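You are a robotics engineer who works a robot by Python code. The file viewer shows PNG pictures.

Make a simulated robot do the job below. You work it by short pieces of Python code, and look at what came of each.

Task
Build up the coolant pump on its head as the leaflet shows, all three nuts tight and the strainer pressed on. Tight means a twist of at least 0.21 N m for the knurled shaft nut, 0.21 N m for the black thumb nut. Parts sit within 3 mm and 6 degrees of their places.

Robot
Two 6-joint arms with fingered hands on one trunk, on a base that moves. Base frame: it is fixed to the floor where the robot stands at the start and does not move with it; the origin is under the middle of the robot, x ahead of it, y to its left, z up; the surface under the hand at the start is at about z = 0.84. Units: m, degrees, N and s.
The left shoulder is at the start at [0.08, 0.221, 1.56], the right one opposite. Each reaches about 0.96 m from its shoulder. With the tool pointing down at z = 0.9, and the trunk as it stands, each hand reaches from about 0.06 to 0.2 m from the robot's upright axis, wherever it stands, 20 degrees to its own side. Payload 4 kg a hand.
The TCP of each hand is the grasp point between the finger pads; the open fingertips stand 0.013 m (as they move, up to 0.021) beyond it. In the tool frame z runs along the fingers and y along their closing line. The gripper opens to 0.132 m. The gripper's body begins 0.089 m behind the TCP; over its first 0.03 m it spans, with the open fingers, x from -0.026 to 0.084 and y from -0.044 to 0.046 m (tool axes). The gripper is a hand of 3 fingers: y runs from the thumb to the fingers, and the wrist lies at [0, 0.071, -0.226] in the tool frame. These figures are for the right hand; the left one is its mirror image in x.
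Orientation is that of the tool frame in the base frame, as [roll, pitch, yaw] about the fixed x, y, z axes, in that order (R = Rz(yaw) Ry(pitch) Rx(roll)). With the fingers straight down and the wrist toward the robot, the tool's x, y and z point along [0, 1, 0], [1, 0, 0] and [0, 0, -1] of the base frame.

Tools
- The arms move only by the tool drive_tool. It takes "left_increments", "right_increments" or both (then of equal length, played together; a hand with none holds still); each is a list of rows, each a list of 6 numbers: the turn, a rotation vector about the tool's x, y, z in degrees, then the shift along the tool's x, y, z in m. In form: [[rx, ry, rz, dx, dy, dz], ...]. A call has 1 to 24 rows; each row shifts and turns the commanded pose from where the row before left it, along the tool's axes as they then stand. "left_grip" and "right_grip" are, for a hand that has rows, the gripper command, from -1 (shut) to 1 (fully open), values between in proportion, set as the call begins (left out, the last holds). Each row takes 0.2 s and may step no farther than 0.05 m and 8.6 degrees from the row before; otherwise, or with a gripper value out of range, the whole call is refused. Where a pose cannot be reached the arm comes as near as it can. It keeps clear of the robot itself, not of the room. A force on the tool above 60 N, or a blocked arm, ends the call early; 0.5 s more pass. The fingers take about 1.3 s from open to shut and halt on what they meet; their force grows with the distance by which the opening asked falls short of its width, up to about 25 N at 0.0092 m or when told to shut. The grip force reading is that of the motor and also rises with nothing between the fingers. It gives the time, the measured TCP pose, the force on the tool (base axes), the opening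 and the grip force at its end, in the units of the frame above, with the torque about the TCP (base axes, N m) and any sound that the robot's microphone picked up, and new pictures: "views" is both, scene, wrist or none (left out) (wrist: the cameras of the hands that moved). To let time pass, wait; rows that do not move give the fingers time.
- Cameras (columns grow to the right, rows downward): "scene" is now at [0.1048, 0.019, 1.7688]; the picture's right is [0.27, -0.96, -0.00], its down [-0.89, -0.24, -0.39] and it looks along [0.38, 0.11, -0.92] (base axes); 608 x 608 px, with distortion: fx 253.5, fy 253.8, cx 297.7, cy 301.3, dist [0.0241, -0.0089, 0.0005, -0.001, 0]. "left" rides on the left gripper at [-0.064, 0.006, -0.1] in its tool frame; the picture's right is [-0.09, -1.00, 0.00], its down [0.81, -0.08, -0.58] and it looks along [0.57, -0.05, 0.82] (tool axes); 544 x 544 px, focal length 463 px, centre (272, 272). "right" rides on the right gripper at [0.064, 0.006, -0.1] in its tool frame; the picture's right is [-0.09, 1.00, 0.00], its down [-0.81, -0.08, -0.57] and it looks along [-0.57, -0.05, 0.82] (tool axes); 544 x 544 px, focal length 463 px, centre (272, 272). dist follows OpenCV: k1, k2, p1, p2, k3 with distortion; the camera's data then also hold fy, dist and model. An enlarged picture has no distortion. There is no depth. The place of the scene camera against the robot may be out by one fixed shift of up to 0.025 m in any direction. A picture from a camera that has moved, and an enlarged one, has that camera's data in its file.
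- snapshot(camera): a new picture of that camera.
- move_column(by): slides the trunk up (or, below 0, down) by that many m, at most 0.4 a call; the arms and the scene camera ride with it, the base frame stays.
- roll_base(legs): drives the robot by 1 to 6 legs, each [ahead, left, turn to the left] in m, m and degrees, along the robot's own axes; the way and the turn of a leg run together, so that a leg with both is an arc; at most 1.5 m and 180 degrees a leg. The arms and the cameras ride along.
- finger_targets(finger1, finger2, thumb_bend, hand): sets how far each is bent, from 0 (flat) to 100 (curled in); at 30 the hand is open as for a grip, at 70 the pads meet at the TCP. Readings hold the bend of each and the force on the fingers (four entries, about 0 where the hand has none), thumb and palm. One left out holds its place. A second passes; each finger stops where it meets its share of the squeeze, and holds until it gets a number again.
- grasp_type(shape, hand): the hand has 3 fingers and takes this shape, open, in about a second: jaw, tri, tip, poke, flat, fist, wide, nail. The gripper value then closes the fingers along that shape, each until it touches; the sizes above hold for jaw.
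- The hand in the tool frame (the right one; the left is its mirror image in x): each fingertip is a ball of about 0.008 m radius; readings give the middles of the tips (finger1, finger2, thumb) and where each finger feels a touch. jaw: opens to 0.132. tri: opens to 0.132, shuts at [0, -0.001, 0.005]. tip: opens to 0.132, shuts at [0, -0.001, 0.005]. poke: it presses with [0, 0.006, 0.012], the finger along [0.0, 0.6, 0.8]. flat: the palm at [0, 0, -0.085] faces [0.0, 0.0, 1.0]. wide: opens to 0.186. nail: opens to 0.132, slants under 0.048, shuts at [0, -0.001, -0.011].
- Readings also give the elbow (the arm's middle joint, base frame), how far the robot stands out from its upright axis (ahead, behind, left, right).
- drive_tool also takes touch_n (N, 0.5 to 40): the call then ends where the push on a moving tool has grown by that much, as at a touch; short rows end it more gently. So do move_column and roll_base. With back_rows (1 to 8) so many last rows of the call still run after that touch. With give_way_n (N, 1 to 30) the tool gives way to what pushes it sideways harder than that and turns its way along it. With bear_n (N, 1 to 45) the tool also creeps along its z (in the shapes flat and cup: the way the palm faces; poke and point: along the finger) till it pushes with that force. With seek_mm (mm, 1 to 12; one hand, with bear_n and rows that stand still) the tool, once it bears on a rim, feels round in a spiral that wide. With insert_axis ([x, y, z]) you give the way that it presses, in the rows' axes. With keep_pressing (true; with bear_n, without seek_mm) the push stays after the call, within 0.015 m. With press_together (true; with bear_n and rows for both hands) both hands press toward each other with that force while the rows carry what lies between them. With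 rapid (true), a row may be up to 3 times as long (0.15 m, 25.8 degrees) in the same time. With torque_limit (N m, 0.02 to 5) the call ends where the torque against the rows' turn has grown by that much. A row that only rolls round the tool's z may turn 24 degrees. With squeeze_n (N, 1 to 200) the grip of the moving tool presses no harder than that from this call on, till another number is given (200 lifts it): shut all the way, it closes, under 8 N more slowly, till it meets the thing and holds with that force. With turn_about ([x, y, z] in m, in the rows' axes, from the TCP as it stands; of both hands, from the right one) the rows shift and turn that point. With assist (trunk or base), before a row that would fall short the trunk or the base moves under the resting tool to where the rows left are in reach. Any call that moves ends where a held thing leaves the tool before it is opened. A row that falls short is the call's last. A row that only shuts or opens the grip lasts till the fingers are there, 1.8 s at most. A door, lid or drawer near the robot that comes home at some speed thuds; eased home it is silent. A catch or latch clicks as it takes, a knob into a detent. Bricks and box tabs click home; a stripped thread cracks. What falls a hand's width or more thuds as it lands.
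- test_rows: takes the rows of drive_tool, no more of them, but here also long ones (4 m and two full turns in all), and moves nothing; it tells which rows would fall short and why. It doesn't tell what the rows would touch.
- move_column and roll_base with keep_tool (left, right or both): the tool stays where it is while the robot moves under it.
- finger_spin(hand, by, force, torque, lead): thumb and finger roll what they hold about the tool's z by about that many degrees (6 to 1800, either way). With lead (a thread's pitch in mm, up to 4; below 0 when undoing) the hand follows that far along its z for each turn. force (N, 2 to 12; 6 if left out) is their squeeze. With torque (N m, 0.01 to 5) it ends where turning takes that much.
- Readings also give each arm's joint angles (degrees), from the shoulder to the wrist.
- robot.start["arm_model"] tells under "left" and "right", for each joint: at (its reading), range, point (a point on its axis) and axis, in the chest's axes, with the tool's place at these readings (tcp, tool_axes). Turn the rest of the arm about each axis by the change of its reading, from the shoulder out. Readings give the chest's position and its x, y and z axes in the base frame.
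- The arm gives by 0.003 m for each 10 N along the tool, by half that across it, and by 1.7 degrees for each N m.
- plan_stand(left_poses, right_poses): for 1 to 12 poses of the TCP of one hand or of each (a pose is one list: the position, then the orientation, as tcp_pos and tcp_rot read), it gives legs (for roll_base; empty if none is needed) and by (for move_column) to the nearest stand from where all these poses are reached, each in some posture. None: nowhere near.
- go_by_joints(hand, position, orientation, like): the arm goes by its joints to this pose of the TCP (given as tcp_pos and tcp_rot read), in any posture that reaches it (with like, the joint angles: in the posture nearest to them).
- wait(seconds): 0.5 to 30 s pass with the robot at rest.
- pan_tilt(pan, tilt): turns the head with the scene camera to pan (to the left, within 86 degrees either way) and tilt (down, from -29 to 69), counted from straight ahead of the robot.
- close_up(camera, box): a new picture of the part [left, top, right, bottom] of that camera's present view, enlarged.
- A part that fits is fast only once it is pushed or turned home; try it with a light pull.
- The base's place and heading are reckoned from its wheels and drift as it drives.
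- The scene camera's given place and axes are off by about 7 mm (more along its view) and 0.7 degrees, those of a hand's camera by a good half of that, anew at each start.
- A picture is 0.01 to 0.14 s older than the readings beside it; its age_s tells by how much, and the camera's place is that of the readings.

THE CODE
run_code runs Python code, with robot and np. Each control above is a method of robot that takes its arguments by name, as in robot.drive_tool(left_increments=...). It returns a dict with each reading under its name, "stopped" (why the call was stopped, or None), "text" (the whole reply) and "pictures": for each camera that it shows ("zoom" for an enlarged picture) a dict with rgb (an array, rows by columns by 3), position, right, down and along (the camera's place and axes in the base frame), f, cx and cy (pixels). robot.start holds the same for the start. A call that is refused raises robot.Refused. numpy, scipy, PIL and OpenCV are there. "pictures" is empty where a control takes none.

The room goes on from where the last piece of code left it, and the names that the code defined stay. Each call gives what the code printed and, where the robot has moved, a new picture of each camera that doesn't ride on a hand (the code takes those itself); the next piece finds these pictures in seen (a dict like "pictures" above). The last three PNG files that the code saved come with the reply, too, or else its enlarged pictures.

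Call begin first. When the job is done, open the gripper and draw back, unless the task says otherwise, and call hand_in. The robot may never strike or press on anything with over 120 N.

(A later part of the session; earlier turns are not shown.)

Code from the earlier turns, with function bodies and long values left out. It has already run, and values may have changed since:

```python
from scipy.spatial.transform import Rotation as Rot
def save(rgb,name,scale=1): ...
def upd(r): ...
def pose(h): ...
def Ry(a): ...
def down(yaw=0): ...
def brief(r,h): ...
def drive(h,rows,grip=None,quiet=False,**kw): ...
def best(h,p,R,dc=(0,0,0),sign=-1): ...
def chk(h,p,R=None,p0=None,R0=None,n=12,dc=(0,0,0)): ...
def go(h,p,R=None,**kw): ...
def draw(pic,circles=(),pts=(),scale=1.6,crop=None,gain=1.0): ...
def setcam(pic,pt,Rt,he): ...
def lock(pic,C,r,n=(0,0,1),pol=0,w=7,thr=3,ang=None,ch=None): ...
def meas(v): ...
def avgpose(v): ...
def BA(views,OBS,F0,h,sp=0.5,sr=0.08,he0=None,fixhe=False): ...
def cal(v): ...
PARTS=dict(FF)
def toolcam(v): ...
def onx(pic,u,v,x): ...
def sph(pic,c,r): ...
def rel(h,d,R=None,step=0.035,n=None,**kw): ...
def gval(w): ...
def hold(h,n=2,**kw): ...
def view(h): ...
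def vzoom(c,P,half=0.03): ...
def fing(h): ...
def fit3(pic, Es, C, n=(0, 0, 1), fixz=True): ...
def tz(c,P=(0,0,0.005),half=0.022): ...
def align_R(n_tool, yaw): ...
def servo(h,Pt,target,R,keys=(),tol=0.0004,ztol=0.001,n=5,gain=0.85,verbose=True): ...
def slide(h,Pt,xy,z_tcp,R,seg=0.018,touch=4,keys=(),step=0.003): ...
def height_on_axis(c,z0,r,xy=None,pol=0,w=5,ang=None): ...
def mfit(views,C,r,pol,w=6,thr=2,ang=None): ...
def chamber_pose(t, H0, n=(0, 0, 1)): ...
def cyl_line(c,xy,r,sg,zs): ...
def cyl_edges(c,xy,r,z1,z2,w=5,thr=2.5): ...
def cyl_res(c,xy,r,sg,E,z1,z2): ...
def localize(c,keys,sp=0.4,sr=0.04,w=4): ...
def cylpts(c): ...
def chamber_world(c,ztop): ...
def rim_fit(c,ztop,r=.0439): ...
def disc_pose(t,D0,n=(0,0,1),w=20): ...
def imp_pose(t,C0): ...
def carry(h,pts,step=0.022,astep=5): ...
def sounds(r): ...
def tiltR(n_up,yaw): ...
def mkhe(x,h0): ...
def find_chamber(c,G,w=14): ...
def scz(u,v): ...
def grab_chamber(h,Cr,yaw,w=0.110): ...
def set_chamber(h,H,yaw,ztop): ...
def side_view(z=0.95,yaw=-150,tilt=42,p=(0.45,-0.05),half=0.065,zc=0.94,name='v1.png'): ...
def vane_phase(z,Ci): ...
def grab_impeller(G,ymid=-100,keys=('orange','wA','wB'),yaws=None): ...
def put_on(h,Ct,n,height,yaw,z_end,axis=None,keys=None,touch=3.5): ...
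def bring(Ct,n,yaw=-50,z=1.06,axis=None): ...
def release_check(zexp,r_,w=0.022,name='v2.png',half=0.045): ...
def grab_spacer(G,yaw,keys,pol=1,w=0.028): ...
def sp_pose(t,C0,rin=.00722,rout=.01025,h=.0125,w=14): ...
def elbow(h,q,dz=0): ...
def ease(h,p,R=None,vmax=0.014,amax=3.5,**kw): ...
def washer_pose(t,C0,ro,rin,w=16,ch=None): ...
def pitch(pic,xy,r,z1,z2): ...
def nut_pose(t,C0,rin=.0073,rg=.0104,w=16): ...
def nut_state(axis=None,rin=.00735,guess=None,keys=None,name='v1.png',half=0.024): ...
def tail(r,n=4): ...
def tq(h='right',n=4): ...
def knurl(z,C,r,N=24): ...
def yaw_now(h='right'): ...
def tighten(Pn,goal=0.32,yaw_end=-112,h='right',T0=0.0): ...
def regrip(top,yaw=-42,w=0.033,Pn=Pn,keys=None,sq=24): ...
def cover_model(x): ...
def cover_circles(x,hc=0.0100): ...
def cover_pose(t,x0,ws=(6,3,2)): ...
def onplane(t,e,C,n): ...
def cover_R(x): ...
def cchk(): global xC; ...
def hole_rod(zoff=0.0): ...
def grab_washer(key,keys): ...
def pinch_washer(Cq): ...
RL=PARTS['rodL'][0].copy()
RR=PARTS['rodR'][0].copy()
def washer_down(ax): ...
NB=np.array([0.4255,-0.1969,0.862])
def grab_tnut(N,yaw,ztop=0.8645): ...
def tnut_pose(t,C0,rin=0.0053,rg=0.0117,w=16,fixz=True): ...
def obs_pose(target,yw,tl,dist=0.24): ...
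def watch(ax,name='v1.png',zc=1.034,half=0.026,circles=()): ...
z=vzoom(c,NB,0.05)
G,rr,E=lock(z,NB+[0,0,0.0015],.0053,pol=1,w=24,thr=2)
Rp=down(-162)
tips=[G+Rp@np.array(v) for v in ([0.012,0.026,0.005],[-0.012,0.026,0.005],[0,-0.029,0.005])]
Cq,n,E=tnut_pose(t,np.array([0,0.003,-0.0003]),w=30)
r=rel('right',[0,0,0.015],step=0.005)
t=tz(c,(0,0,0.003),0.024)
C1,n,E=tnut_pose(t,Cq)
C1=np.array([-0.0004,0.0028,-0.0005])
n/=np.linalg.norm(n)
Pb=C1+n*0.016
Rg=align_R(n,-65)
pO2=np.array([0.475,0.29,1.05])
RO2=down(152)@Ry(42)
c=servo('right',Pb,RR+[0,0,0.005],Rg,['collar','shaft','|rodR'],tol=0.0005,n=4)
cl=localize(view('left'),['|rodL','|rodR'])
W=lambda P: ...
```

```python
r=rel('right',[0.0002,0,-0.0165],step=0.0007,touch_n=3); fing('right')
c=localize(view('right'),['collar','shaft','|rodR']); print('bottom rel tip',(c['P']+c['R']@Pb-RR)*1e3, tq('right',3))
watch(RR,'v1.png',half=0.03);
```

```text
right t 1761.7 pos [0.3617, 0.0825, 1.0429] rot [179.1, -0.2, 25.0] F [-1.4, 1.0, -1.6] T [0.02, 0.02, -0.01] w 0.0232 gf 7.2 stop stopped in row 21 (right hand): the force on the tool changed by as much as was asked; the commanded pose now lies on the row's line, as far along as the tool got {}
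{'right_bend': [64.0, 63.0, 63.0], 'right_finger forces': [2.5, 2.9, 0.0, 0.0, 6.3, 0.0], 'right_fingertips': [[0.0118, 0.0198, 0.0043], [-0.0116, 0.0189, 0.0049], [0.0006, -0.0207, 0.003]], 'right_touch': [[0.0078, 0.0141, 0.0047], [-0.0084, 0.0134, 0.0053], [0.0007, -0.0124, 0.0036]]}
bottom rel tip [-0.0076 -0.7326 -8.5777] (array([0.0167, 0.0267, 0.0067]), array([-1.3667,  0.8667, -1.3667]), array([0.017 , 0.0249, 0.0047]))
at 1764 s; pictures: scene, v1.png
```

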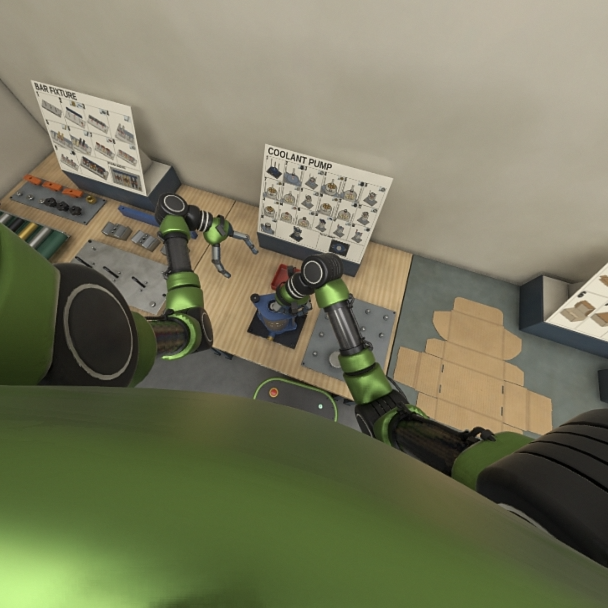

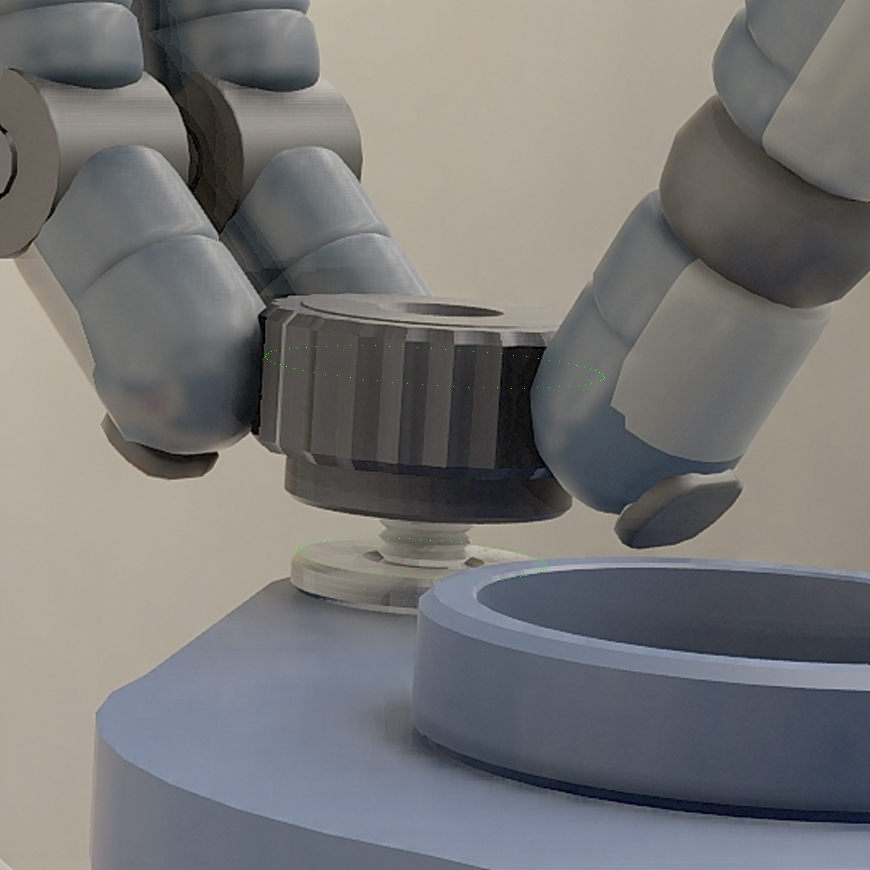

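```python
r=hold('right',4,bear_n=2.5); zl,im0=watch(RR,None,half=0.03)
r=upd(robot.finger_spin(hand='right',by=360,force=6,torque=0.15,lead=1.25)); brief(r,'right'); tail(r,2); fing('right')
zl,im1=watch(RR,None,half=0.03); save(np.hstack([im0,im1]),'v1.png')
```

```text
right t 1764.7 pos [0.3621, 0.0822, 1.0412] rot [179.2, -0.2, 25.0] F [-2.3, 0.2, 2.2] T [0.01, -0.01, 0.01] w 0.0236 gf 6.8 stop None {}
right t 1821.0 pos [0.3633, 0.0816, 1.041] rot [179.8, 0.6, -4.6] F [-0.5, 0.6, 0.4] T [0.0, 0.0, 0.0] w 0.0321 gf 0.0 stop None {}
fingers rolled: 360.0
strokes: 8
{'right_bend': [60.0, 60.0, 60.0], 'right_finger forces': [0.0, 0.0, 0.0, 0.1, 0.1, 0.1], 'right_fingertips': [[0.0118, 0.0238, 0.0062], [-0.0117, 0.0234, 0.0054], [0.0003, -0.0256, 0.004]]}
at 1821 s; pictures: scene, v1.png
```

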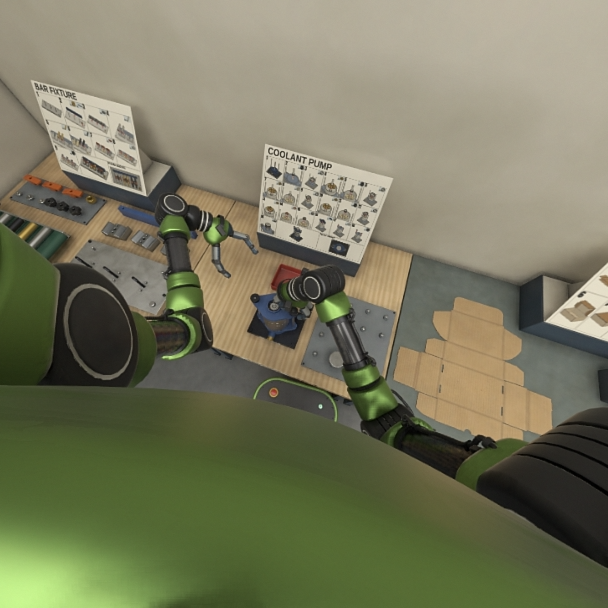

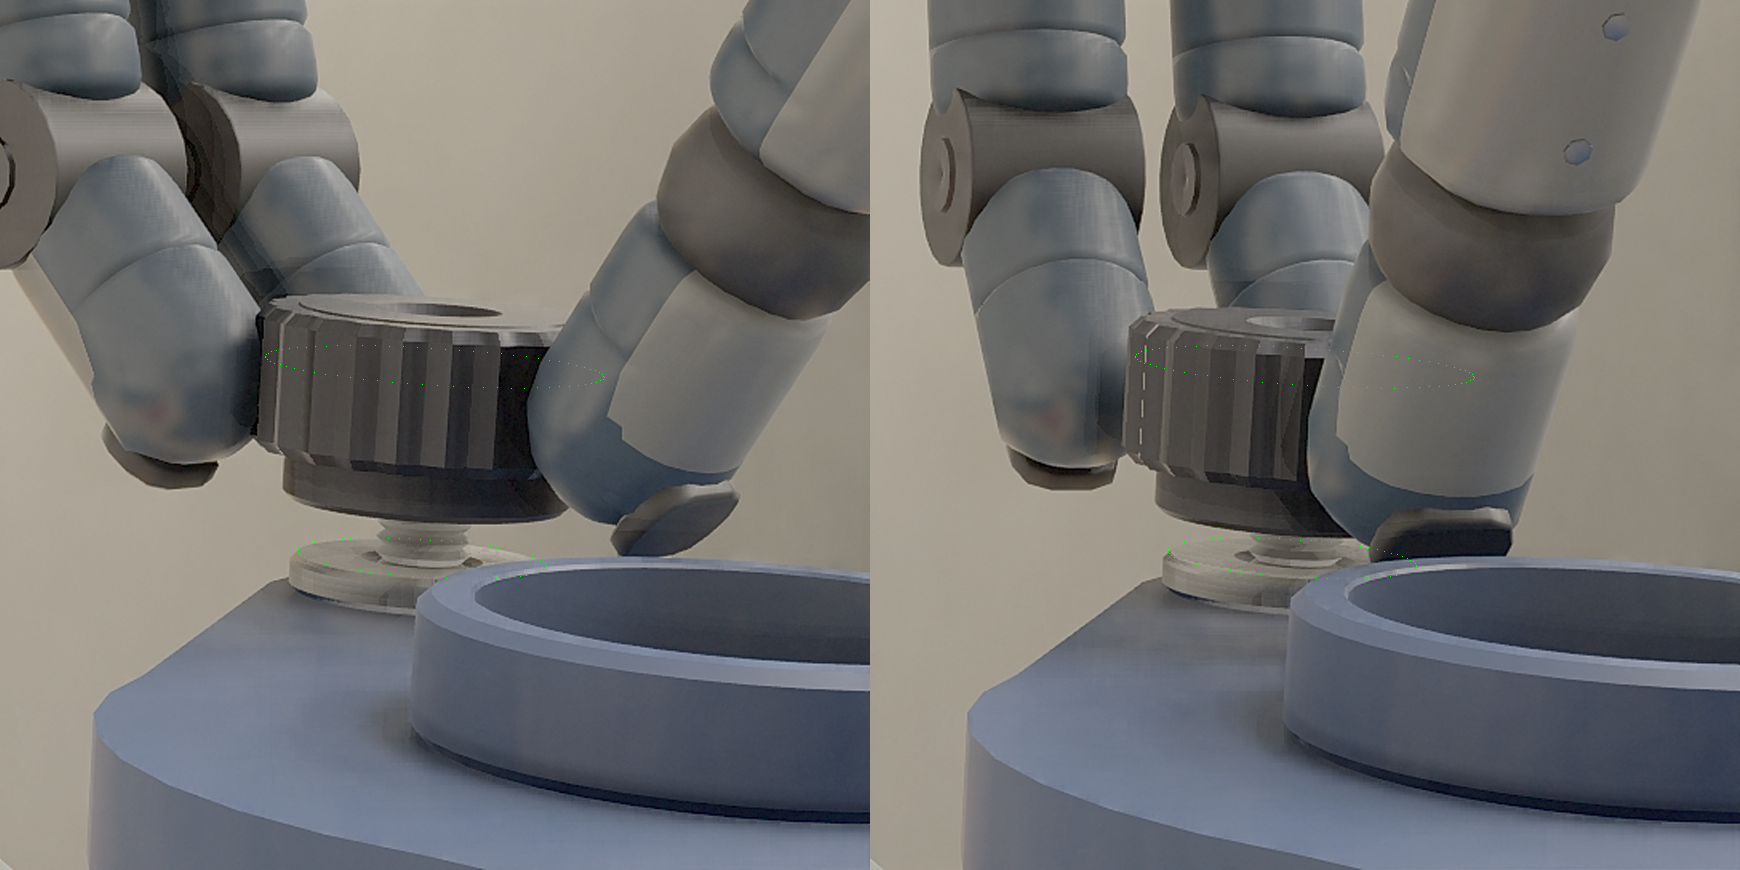

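```python
ims=[]
for k in range(2):
    r=upd(robot.finger_spin(hand='right',by=360,force=6,torque=0.15,lead=1.25)); brief(r,'right'); tail(r,2)
    ims.append(watch(RR,None,half=0.03)[1])
save(np.hstack(ims),'v1.png')
```

```text
right t 1887.3 pos [0.3615, 0.0802, 1.0383] rot [179.9, 0.3, -13.8] F [-0.9, -0.5, 0.1] T [0.01, 0.01, 0.0] w 0.0306 gf 0.1 stop None {}
fingers rolled: 290.0
strokes: 9
right t 1953.6 pos [0.3634, 0.0797, 1.037] rot [179.8, 0.3, -14.1] F [0.4, -0.2, -0.6] T [-0.02, -0.01, 0.02] w 0.0296 gf 0.1 stop None {}
fingers rolled: 280.0
strokes: 9
at 1954 s; pictures: scene, v1.png
```

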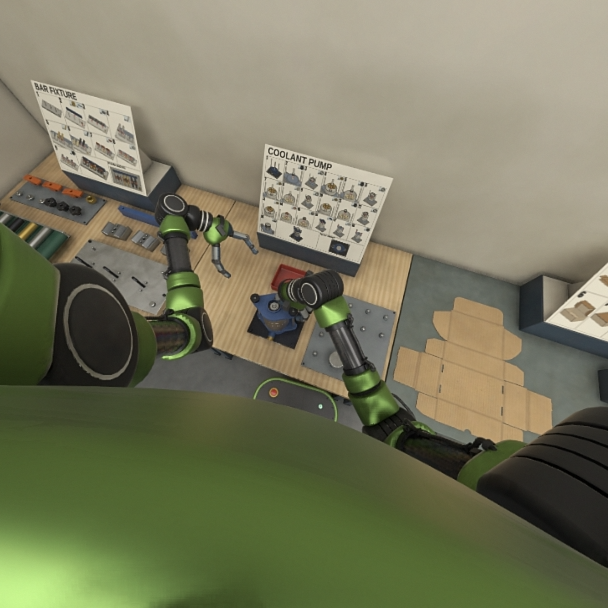

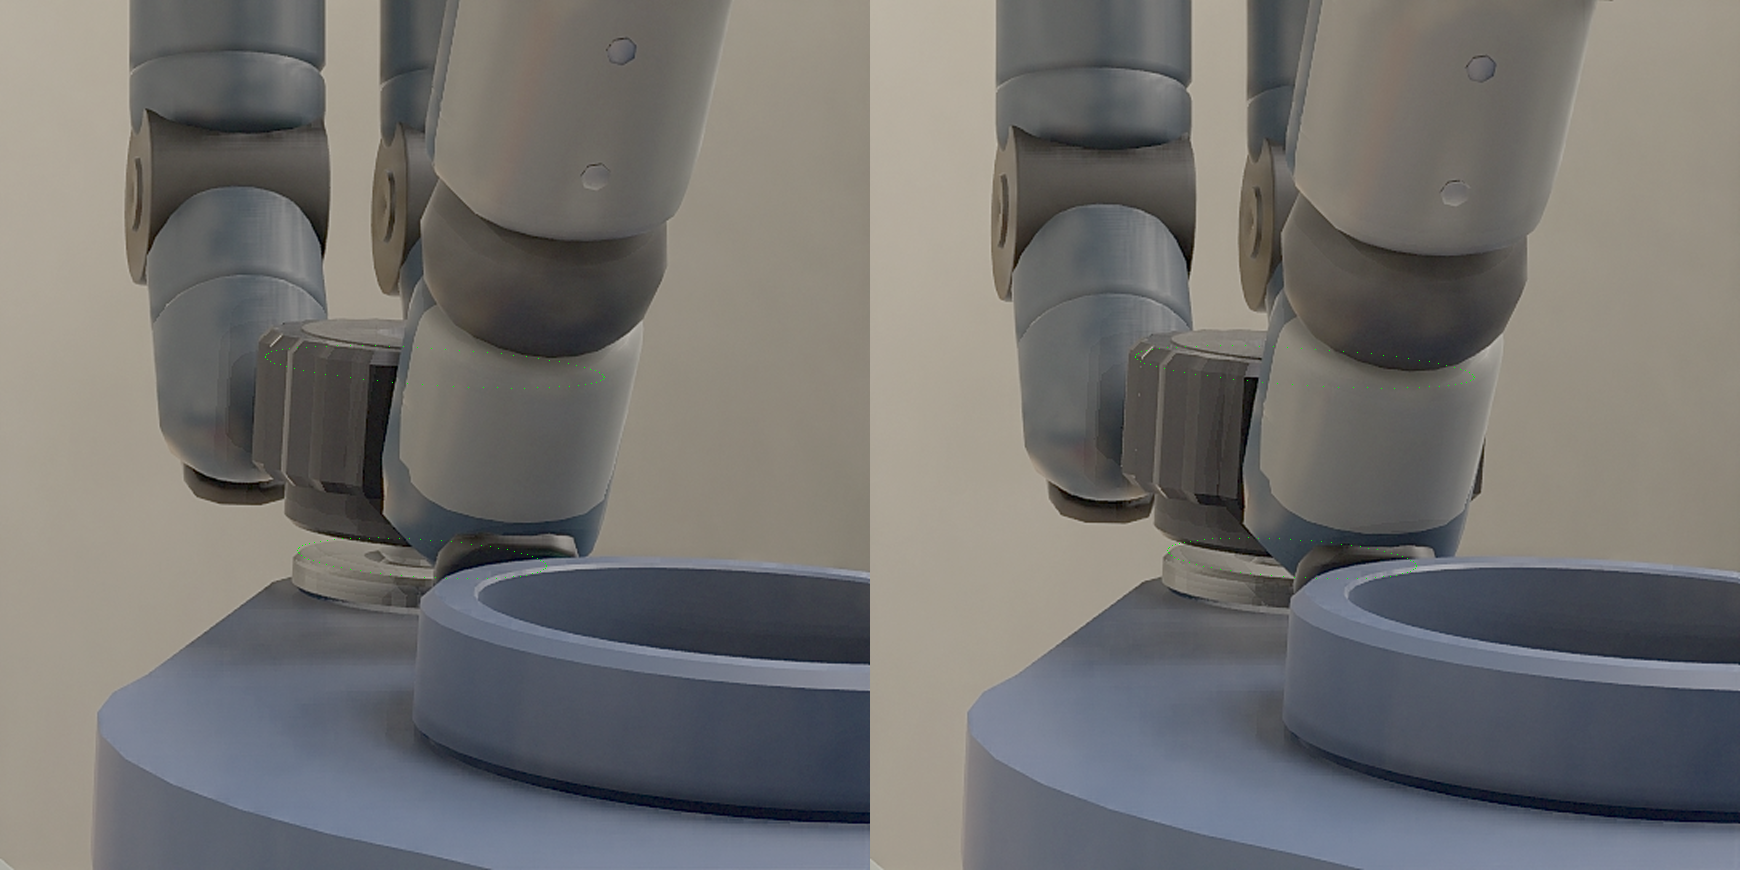

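```python
Pn2=np.array([0,0.002,-0.0002])
def recentre(top,yaw,keys,w=0.035):
    h='right'; hold(h,2,grip=gval(w),quiet=True)
    rel(h,[0,0,0.002],quiet=True)
    p0,R0=pose(h); Rn=down(yaw); rv=np.degrees(Rot.from_matrix(R0.T@Rn).as_rotvec()); k=max(1,int(np.ceil(np.linalg.norm(rv)/6)))
    r=drive(h,[[float(x) for x in rv/k]+[0,0,0]]*k,quiet=True,turn_about=[float(x) for x in Pn2],touch_n=6); print(r['stopped'])
    c=servo(h,Pn2,top,Rn,keys,tol=0.0006,n=3,verbose=False); print(' err',((top-c['P']-c['R']@Pn2)*1e3).round(2),c['used']); fing(h); return c
KR=['collar','shaft','|rodR']
c=recentre(np.r_[RR[:2],1.0405],-65,KR); zl,im0=watch(RR,None,half=0.03)
r=upd(robot.finger_spin(hand='right',by=315,force=6,torque=0.15,lead=1.25)); brief(r,'right'); tail(r,3)
zl,im1=watch(RR,None,half=0.03); save(np.hstack([im0,im1]),'v1.png')
```

```text
None
 err [ 0.25 -0.4   0.1 ] ['collar', 'shaft', '|rodR']
{'right_bend': [60.0, 60.0, 60.0], 'right_finger forces': [0.1, 0.0, 0.0, 0.0, 0.1, 0.0], 'right_fingertips': [[0.0117, 0.0255, 0.0057], [-0.0124, 0.0247, 0.0056], [0.001, -0.0259, 0.0048]]}
right t 2009.5 pos [0.3622, 0.0809, 1.0373] rot [179.9, 0.4, -9.7] F [0.1, 0.0, -0.3] T [0.02, 0.0, -0.01] w 0.029 gf 0.0 stop None {}
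head pan, tilt: [15.4, 66.7]
fingers rolled: 315.0
strokes: 7
at 2010 s; pictures: scene, v1.png
```

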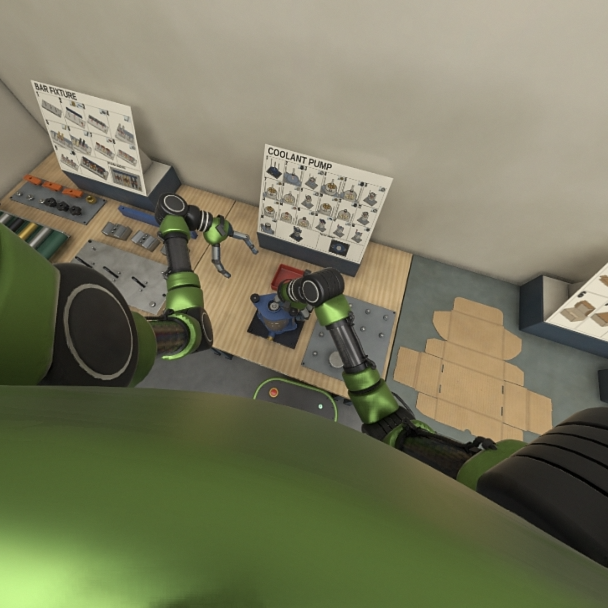

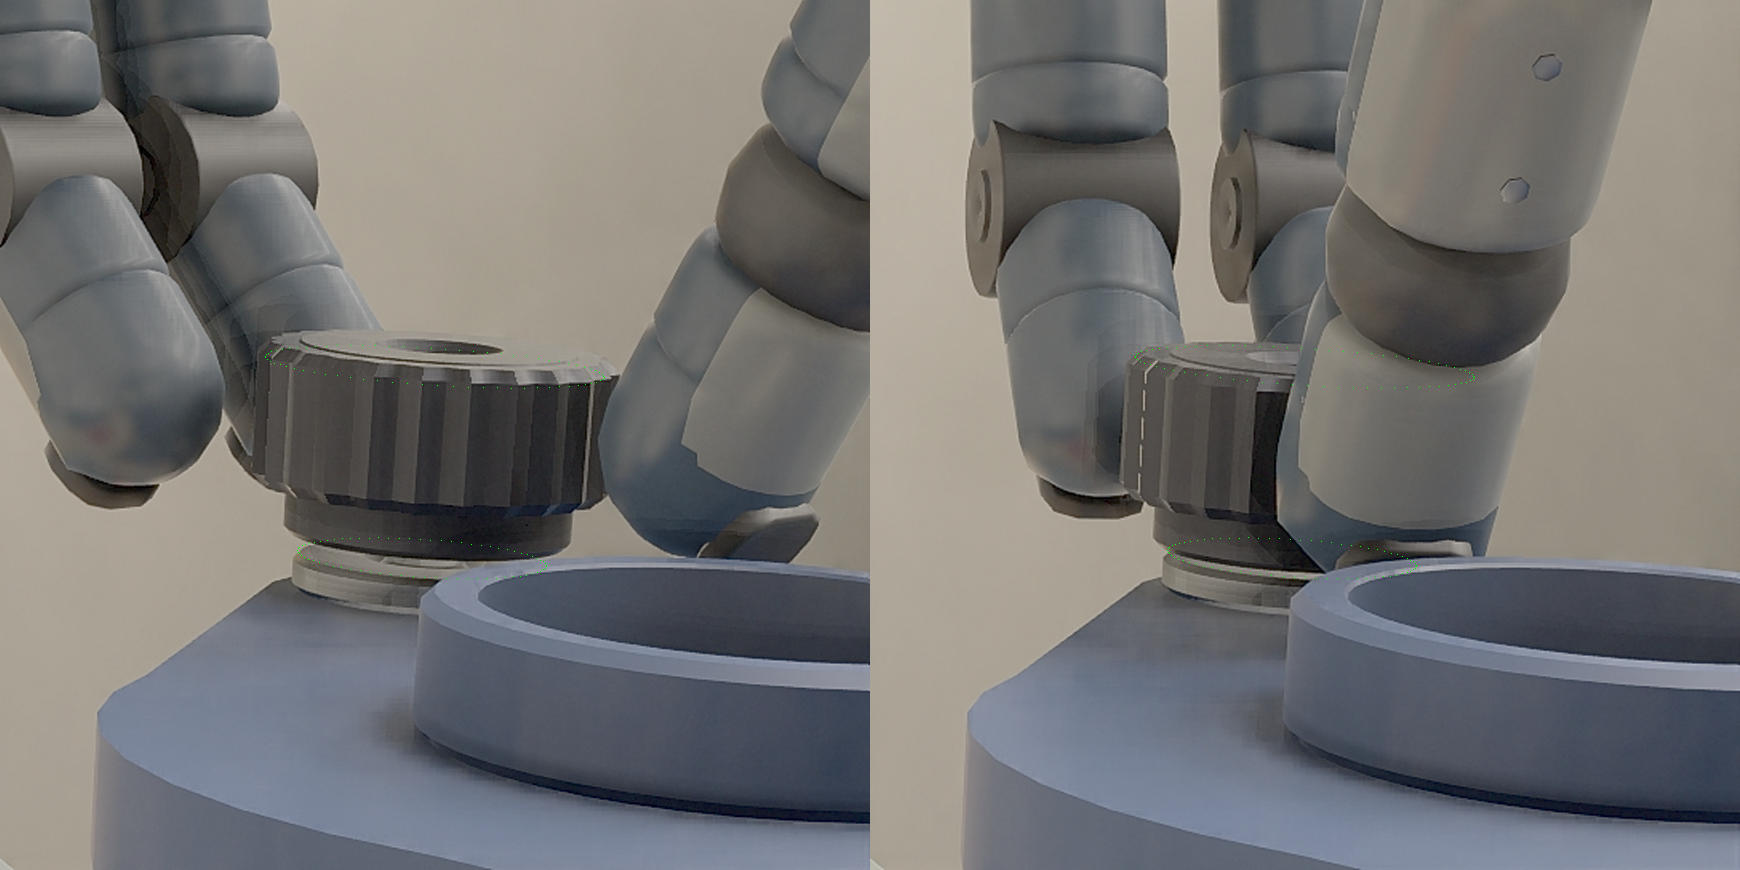

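```python
for ax in (RR,RL): print([(yw,round(float(best('right',np.r_[ax[:2],1.039],down(yw))[1]),1)) for yw in (-35,-45,-55,-65,-100,-110,-120,-130)])
def firm(top,yaw,keys,sq=24):
    c=recentre(top,yaw,keys); T0=tq('right',3)[0][2]; print(' free Tz',round(T0,3))
    hold('right',2,grip=-1,squeeze_n=sq,quiet=True); r=hold('right',2); return T0
firm(np.r_[RR[:2],1.0390],-58,KR)
T=tighten(Pn2,goal=0.17,yaw_end=-120)
```

```text
[(-35, -0.1), (-45, 5.8), (-55, 11.7), (-65, 17.7), (-100, 29.8), (-110, 19.3), (-120, 8.0), (-130, -3.9)]
[(-35, 11.1), (-45, 16.7), (-55, 22.3), (-65, 27.8), (-100, 20.6), (-110, 9.3), (-120, -2.5), (-130, -1.5)]
None
 err [-1.02 -0.16 -1.13] ['collar', 'shaft']
{'right_bend': [59.0, 59.0, 60.0], 'right_finger forces': [0.0, 0.0, 0.0, 0.0, 0.1, 0.0], 'right_fingertips': [[0.0122, 0.0254, 0.0057], [-0.0112, 0.0267, 0.0053], [0.0005, -0.0274, 0.0041]]}
 free Tz 0.007
right t 2020.0 pos [0.362, 0.0825, 1.0387] rot [179.7, -0.2, 31.6] F [0.1, 1.5, -1.0] T [-0.06, -0.02, -0.02] w 0.0208 gf 24.1 stop None {}
  yaw -63.2 Tz 0.03 Txy [-0.05 -0.  ] F [-1.2  1.5 -0.4] gf 23.9  
  yaw -68.3 Tz 0.015 Txy [-0.02 -0.01] F [-2.2  0.1  0.2] gf 24.3  
  yaw -73.3 Tz 0.025 Txy [-0.04 -0.02] F [-0.8  0.2  0.1] gf 23.9  
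  yaw -78.3 Tz 0.02 Txy [-0.03 -0.02] F [ 2.3  1.6 -0.4] gf 24.1  
  yaw -83.1 Tz 0.025 Txy [-0.03  0.  ] F [-0.2  1.2 -0.1] gf 24.4  
  yaw -88.3 Tz 0.045 Txy [-0.04 -0.01] F [-0.4 -2.  -0.4] gf 24.0  
  yaw -93.1 Tz 0.045 Txy [-0.04  0.  ] F [-1.   0.4  0.4] gf 24.1  
  yaw -98.2 Tz 0.01 Txy [-0.05  0.  ] F [-0.8 -2.4 -0.6] gf 23.9  
  yaw -103.4 Tz 0.045 Txy [0.01 0.02] F [-0.8 -2.6  0.4] gf 24.2  
  yaw -108.2 Tz 0.03 Txy [-0.01  0.  ] F [-0.6 -3.3  0. ] gf 24.3  
  yaw -113.3 Tz 0.035 Txy [0. 0.] F [-1.2 -3.2  0. ] gf 23.7  
  yaw -118.3 Tz 0.025 Txy [-0.04  0.02] F [-0.6 -3.6 -0.2] gf 23.9  
  yaw -120.0 Tz 0.01 Txy [-0.02  0.  ] F [-0.8 -2.6  0.2] gf 23.8
at 2045 s; pictures: scene
```

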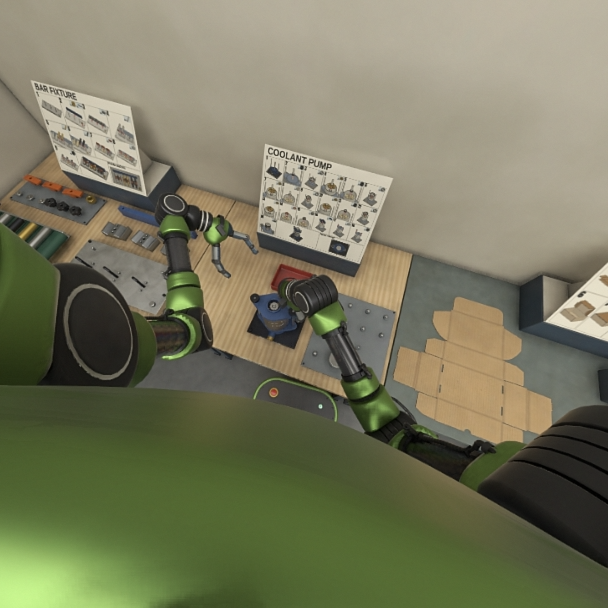

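```python
firm(np.r_[RR[:2],1.0390],-55,KR); watch(RR,'v1.png',half=0.03)
T=tighten(Pn2,goal=0.17,yaw_end=-118)
```

```text
None
 err [ 0.17  0.33 -0.01] ['collar', 'shaft']
{'right_bend': [59.0, 60.0, 60.0], 'right_finger forces': [0.0, 0.1, 0.0, 0.0, 0.0, 0.1], 'right_fingertips': [[0.0121, 0.0264, 0.0049], [-0.0117, 0.0243, 0.0052], [0.0005, -0.0264, 0.0042]]}
 free Tz -0.003
right t 2054.8 pos [0.3614, 0.0821, 1.0385] rot [179.9, -0.2, 35.1] F [-1.7, 2.4, 0.4] T [0.0, -0.02, -0.04] w 0.0222 gf 24.2 stop None {}
  yaw -60.0 Tz 0.015 Txy [ 0.   -0.02] F [-2.   3.4 -0.2] gf 24.0  
  yaw -64.9 Tz 0.04 Txy [-0.02 -0.01] F [-1.8  4.   0.4] gf 24.1  
  yaw -70.1 Tz 0.03 Txy [-0.04 -0.01] F [-1.5  1.8  0.2] gf 23.7  
  yaw -74.8 Tz 0.055 Txy [-0.04  0.02] F [-4.1  0.5 -0.6] gf 24.4  
  yaw -80.0 Tz 0.035 Txy [0.05 0.04] F [-4.   3.4  0.6] gf 23.8  
  yaw -85.1 Tz 0.035 Txy [0.01 0.02] F [-1.8  3.5  0.5] gf 24.0  
  yaw -89.9 Tz 0.02 Txy [0.01 0.  ] F [-2.9  4.2  0. ] gf 23.9  
  yaw -95.0 Tz 0.01 Txy [-0.01  0.01] F [-1.5  1.  -0.2] gf 23.9  
  yaw -99.9 Tz 0.03 Txy [0.01 0.01] F [-2.   4.  -0.2] gf 24.0  
  yaw -105.0 Tz 0.0 Txy [0.02 0.02] F [-2.   1.6 -0.6] gf 24.1  
  yaw -110.0 Tz 0.015 Txy [0.02 0.02] F [-4.2 -0.2  0.9] gf 24.7  
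  yaw -114.9 Tz 0.01 Txy [0.   0.02] F [-4.4  0.  -0.6] gf 24.2  
  yaw -118.1 Tz 0.01 Txy [ 0.02 -0.  ] F [-2.6  3.  -0.2] gf 24.1
at 2080 s; pictures: scene, v1.png
```

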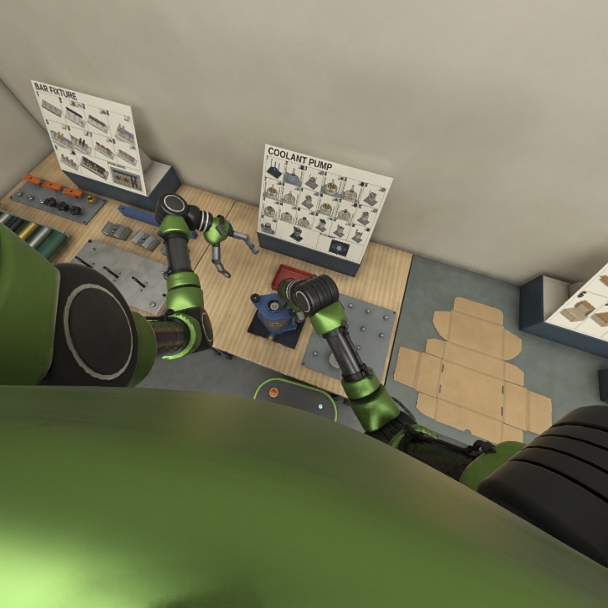

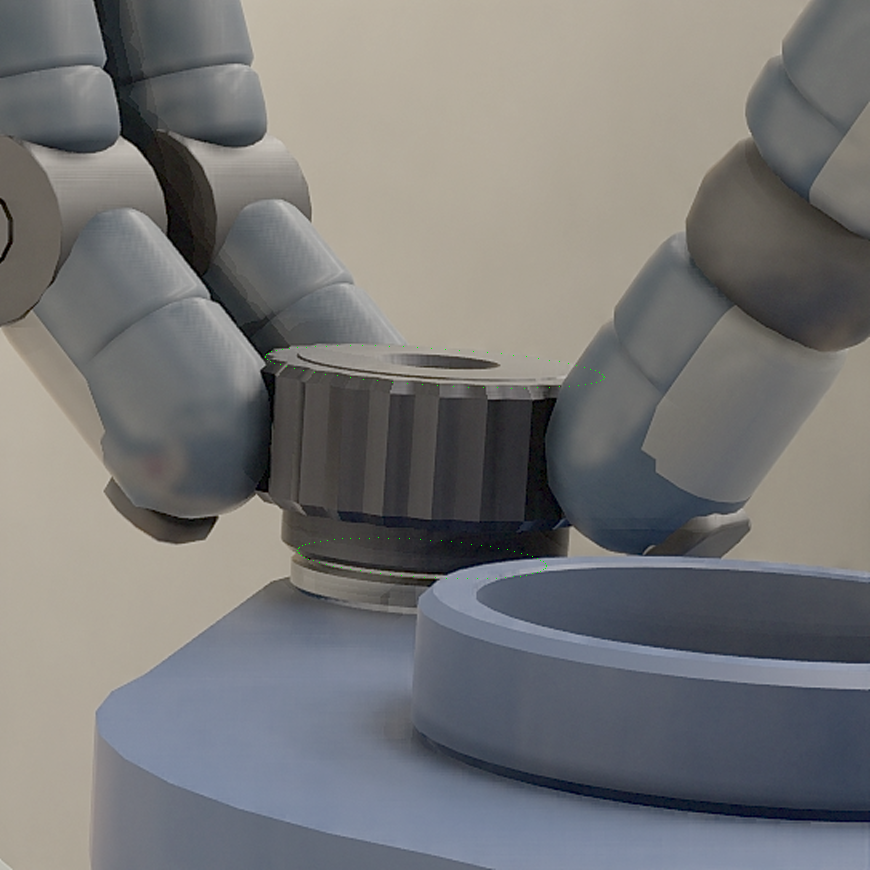

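```python
for k in range(2):
    firm(np.r_[RR[:2],1.0390],-55,KR); watch(RR,'v%d.png'%(k+1),half=0.03)
    T=tighten(Pn2,goal=0.17,yaw_end=-118)
    if T>=0.17: break
```

```text
None
 err [ 0.51 -0.15  0.7 ] ['collar', 'shaft']
{'right_bend': [60.0, 60.0, 60.0], 'right_finger forces': [0.1, 0.0, 0.1, 0.1, 0.0, 0.0], 'right_fingertips': [[0.0117, 0.0252, 0.0055], [-0.0119, 0.0249, 0.0045], [0.0, -0.0258, 0.004]]}
 free Tz -0.013
right t 2090.7 pos [0.361, 0.0821, 1.0386] rot [-180.0, -0.3, 34.8] F [-1.2, 2.6, 0.6] T [0.0, -0.02, -0.03] w 0.0229 gf 24.1 stop None {}
  yaw -59.9 Tz 0.04 Txy [-0.01 -0.  ] F [-1.1  3.5 -0.6] gf 24.0  
  yaw -64.9 Tz 0.03 Txy [-0.02  0.  ] F [-1.2  2.2  0.6] gf 24.2  
  yaw -69.9 Tz 0.0 Txy [-0.02 -0.03] F [1.4 1.8 0. ] gf 24.1  
  yaw -75.0 Tz 0.03 Txy [-0. -0.] F [ 1.   1.4 -0.3] gf 23.9  
  yaw -80.0 Tz 0.045 Txy [0.02 0.01] F [-0.8  0.8  0.6] gf 23.8  
  yaw -85.2 Tz 0.015 Txy [ 0. -0.] F [-1.3  1.2 -0.2] gf 24.2  
  yaw -89.8 Tz 0.035 Txy [ 0.02 -0.  ] F [0.8 3.6 0.2] gf 24.1  
  yaw -94.9 Tz 0.045 Txy [0.02 0.  ] F [-1.  -0.7  0.6] gf 16.8  
  yaw -99.8 Tz 0.045 Txy [0.02 0.  ] F [-1.4  0.6  0.1] gf 16.9  
  yaw -105.0 Tz 0.03 Txy [0.03 0.  ] F [-1.2  1.8  0.3] gf 16.8  
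  yaw -110.0 Tz 0.02 Txy [ 0.01 -0.02] F [ 1.6  1.3 -0. ] gf 21.2  
  yaw -114.9 Tz 0.05 Txy [0.04 0.  ] F [ 2.8  2.  -0.2] gf 23.8  
  yaw -117.9 Tz 0.045 Txy [ 0.04 -0.06] F [2.8 1.6 0.4] gf 23.8  
None
 err [ 0.23  0.39 -0.97] ['collar', 'shaft']
{'right_bend': [60.0, 59.0, 59.0], 'right_finger forces': [0.1, 0.1, 0.1, 0.1, 0.0, 0.0], 'right_fingertips': [[0.0112, 0.0259, 0.0044], [-0.0118, 0.0254, 0.005], [0.0002, -0.0264, 0.0038]]}
 free Tz -0.01
right t 2126.5 pos [0.3605, 0.0819, 1.0393] rot [179.6, -0.1, 34.8] F [-1.3, 1.5, 1.0] T [-0.05, 0.0, -0.05] w 0.0234 gf 24.2 stop None {}
  yaw -59.9 Tz 0.02 Txy [-0.06 -0.04] F [-1.8  0.9  0.2] gf 24.5  
  yaw -64.8 Tz 0.05 Txy [-0.05 -0.04] F [-1.2 -1.7  0. ] gf 23.8  
  yaw -69.9 Tz 0.02 Txy [-0.04 -0.  ] F [-1.4 -2.1  0. ] gf 23.7  
  yaw -74.8 Tz -0.005 Txy [-0.04  0.01] F [-2.  -2.8  0.2] gf 23.7  
  yaw -79.7 Tz 0.01 Txy [-0.05 -0.02] F [-3.2 -2.6 -0.4] gf 24.0  
  yaw -84.7 Tz 0.03 Txy [-0.06 -0.  ] F [-3.3 -3.3  0.2] gf 23.9  
  yaw -89.6 Tz 0.04 Txy [-0.05 -0.01] F [-4.1 -0.8  0.2] gf 24.1  
  yaw -94.8 Tz 0.045 Txy [-0.02  0.02] F [-3.7 -2.2  0.6] gf 23.9  
  yaw -99.7 Tz 0.065 Txy [-0.01  0.  ] F [-2.4 -4.  -0.3] gf 23.8  
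  yaw -104.7 Tz 0.06 Txy [0.   0.03] F [-3.6 -0.3 -0.2] gf 24.6  
  yaw -109.7 Tz 0.05 Txy [0.   0.02] F [-4.  -2.6  1.5] gf 24.0  
  yaw -114.7 Tz 0.015 Txy [0.   0.02] F [-4.2 -0.6 -0.2] gf 24.4  
  yaw -117.8 Tz 0.05 Txy [0.   0.01] F [-4.  -0.6  0.2] gf 23.5
at 2151 s; pictures: scene, v1.png, v2.png
```

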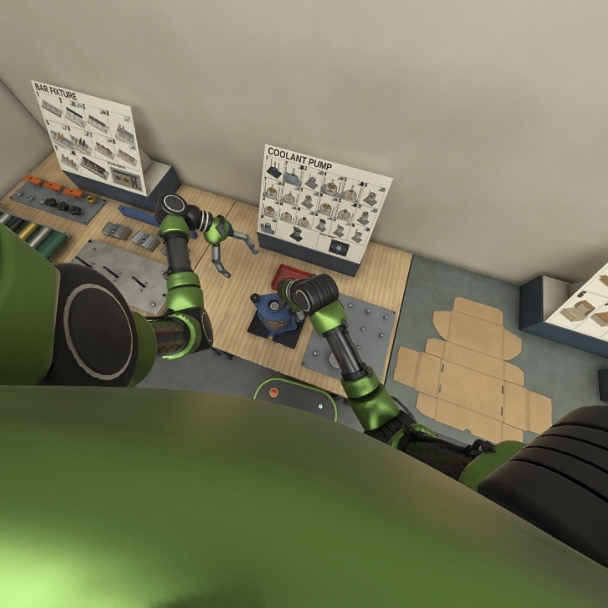

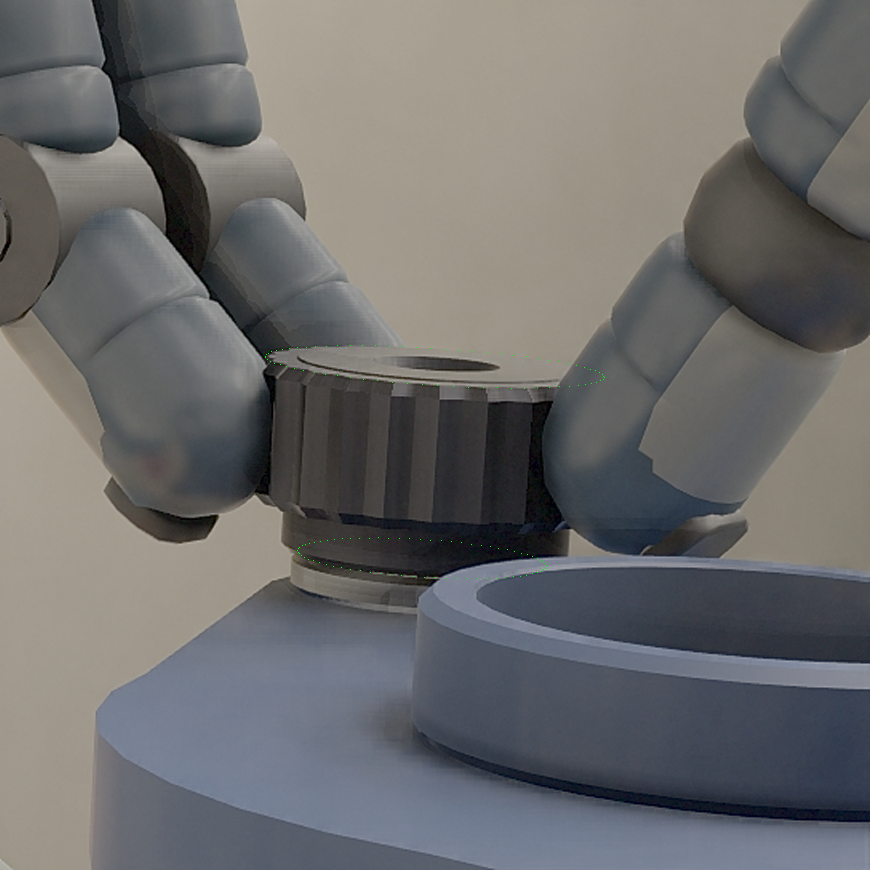

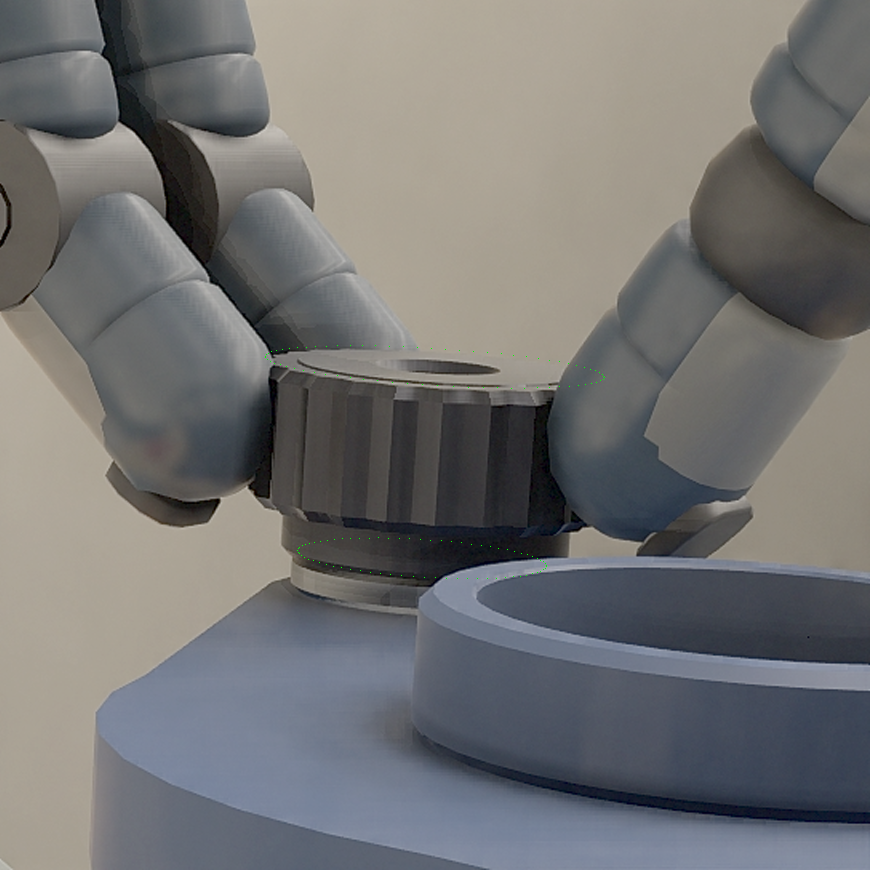

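```python
for k in range(2):
    firm(np.r_[RR[:2],1.0385],-55,KR); watch(RR,'v%d.png'%(k+1),half=0.03)
    T=tighten(Pn2,goal=0.17,yaw_end=-118)
    if T>=0.17: break
```

```text
None
 err [ 0.57 -0.1  -0.52] ['collar', 'shaft']
{'right_bend': [60.0, 59.0, 59.0], 'right_finger forces': [0.0, 0.0, 0.0, 0.0, 0.0, 0.0], 'right_fingertips': [[0.0118, 0.0257, 0.005], [-0.0118, 0.0264, 0.0051], [0.0009, -0.0252, 0.004]]}
 free Tz -0.013
right t 2164.0 pos [0.3604, 0.0825, 1.0388] rot [-179.8, 0.3, 34.6] F [-0.5, 1.0, -0.1] T [-0.04, -0.07, -0.01] w 0.0234 gf 24.4 stop None {}
  yaw -60.1 Tz 0.075 Txy [-0.02 -0.01] F [-2.8  2.7  0.1] gf 24.2  
  yaw -65.1 Tz 0.05 Txy [0. 0.] F [-1.6  3.3  0. ] gf 23.8  
  yaw -70.2 Tz 0.055 Txy [-0.02 -0.  ] F [-0.4  3.9 -0.9] gf 24.5  
  yaw -75.0 Tz 0.045 Txy [-0.01 -0.  ] F [-0.2  3.6 -0.2] gf 23.9  
  yaw -80.0 Tz 0.05 Txy [0.02 0.  ] F [-0.4  3.4 -0.2] gf 23.9  
  yaw -85.0 Tz 0.065 Txy [-0.    0.02] F [-1.5  1.8  0.8] gf 24.2  
  yaw -90.2 Tz 0.04 Txy [0. 0.] F [1.4 2.8 0. ] gf 23.7  
  yaw -95.0 Tz 0.07 Txy [0.02 0.  ] F [1.2 4.  0.5] gf 24.4  
  yaw -100.2 Tz 0.085 Txy [0.02 0.02] F [-0.4  1.5  0.3] gf 24.6  
  yaw -105.2 Tz 0.05 Txy [-0.    0.01] F [-1.2  1.2 -0.4] gf 24.5  
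  yaw -110.2 Tz 0.08 Txy [0.04 0.02] F [-2.2  2.6  0.2] gf 23.7  
  yaw -114.9 Tz 0.075 Txy [-0.02 -0.  ] F [-1.8  0.6 -0.2] gf 23.7  
  yaw -118.2 Tz 0.085 Txy [ 0.04 -0.02] F [-2.   3.4 -0.7] gf 24.0  
None
 err [ 0.32 -0.01  0.09] ['collar', 'shaft']
{'right_bend': [59.0, 60.0, 59.0], 'right_finger forces': [0.0, 0.0, 0.0, 0.2, 0.0, 0.0], 'right_fingertips': [[0.0116, 0.0256, 0.0047], [-0.0118, 0.0247, 0.0052], [0.0006, -0.0277, 0.0041]]}
 free Tz -0.003
right t 2200.3 pos [0.3611, 0.0814, 1.0376] rot [179.9, 0.2, 35.0] F [-0.3, 1.5, -0.9] T [-0.01, -0.04, -0.03] w 0.0231 gf 24.0 stop None {}
  yaw -59.9 Tz 0.055 Txy [-0.05 -0.04] F [-1.   0.4  0.1] gf 24.1  
  yaw -64.7 Tz 0.1 Txy [-0.04  0.  ] F [-1.3  3.9  0.4] gf 24.3  
  yaw -69.5 Tz 0.11 Txy [-0.03 -0.02] F [-1.7  0.7 -0.4] gf 23.6  
  yaw -74.6 Tz 0.125 Txy [-0.03 -0.02] F [-1.2  3.6 -3.2] gf 24.3  
  yaw -76.4 Tz 0.103 Txy [ 0. -0.] F [-1.9  3.2 -1.4] gf 23.8  
  yaw -81.4 Tz 0.13 Txy [0.02 0.02] F [-1.6 -0.1 -0.8] gf 23.5  
  yaw -83.3 Tz 0.103 Txy [-0.01 -0.01] F [-2.   0.8  0.2] gf 23.8  
  yaw -88.9 Tz 0.135 Txy [-0.02 -0.01] F [-2.2  1.5 -0.4] gf 23.9  
  yaw -90.6 Tz 0.103 Txy [0.   0.01] F [-2.2  1.3 -0.2] gf 24.2  
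  yaw -95.7 Tz 0.145 Txy [-0.03  0.  ] F [-2.6  1.2 -0.2] gf 24.0  
  yaw -97.6 Tz 0.14 Txy [-0.02  0.01] F [-2.1  1.  -0.1] gf 23.9  
  yaw -99.6 Tz 0.137 Txy [-0.01 -0.  ] F [-1.9  1.5 -0.1] gf 23.7  
  yaw -101.8 Tz 0.127 Txy [ 0. -0.] F [-1.3  1.1 -0.1] gf 24.0  
  yaw -103.8 Tz 0.147 Txy [-0.02  0.  ] F [-3.9  0.1  0.1] gf 24.3  
  yaw -105.8 Tz 0.123 Txy [-0.02 -0.01] F [-3.9 -0.3  0.2] gf 24.1  
  yaw -107.7 Tz 0.123 Txy [-0.04  0.03] F [-3.9  0.1 -0.1] gf 24.4  
  yaw -109.6 Tz 0.13 Txy [-0.05  0.02] F [-2.9  0.1 -0. ] gf 23.9  
  yaw -111.7 Tz 0.167 Txy [0.01 0.01] F [-1.7  0.6  0.3] gf 23.7  
  yaw -113.8 Tz 0.217 Txy [ 0.01 -0.01] F [-1.7  0.3  0.1] gf 23.2
at 2242 s; pictures: scene, v1.png, v2.png
```

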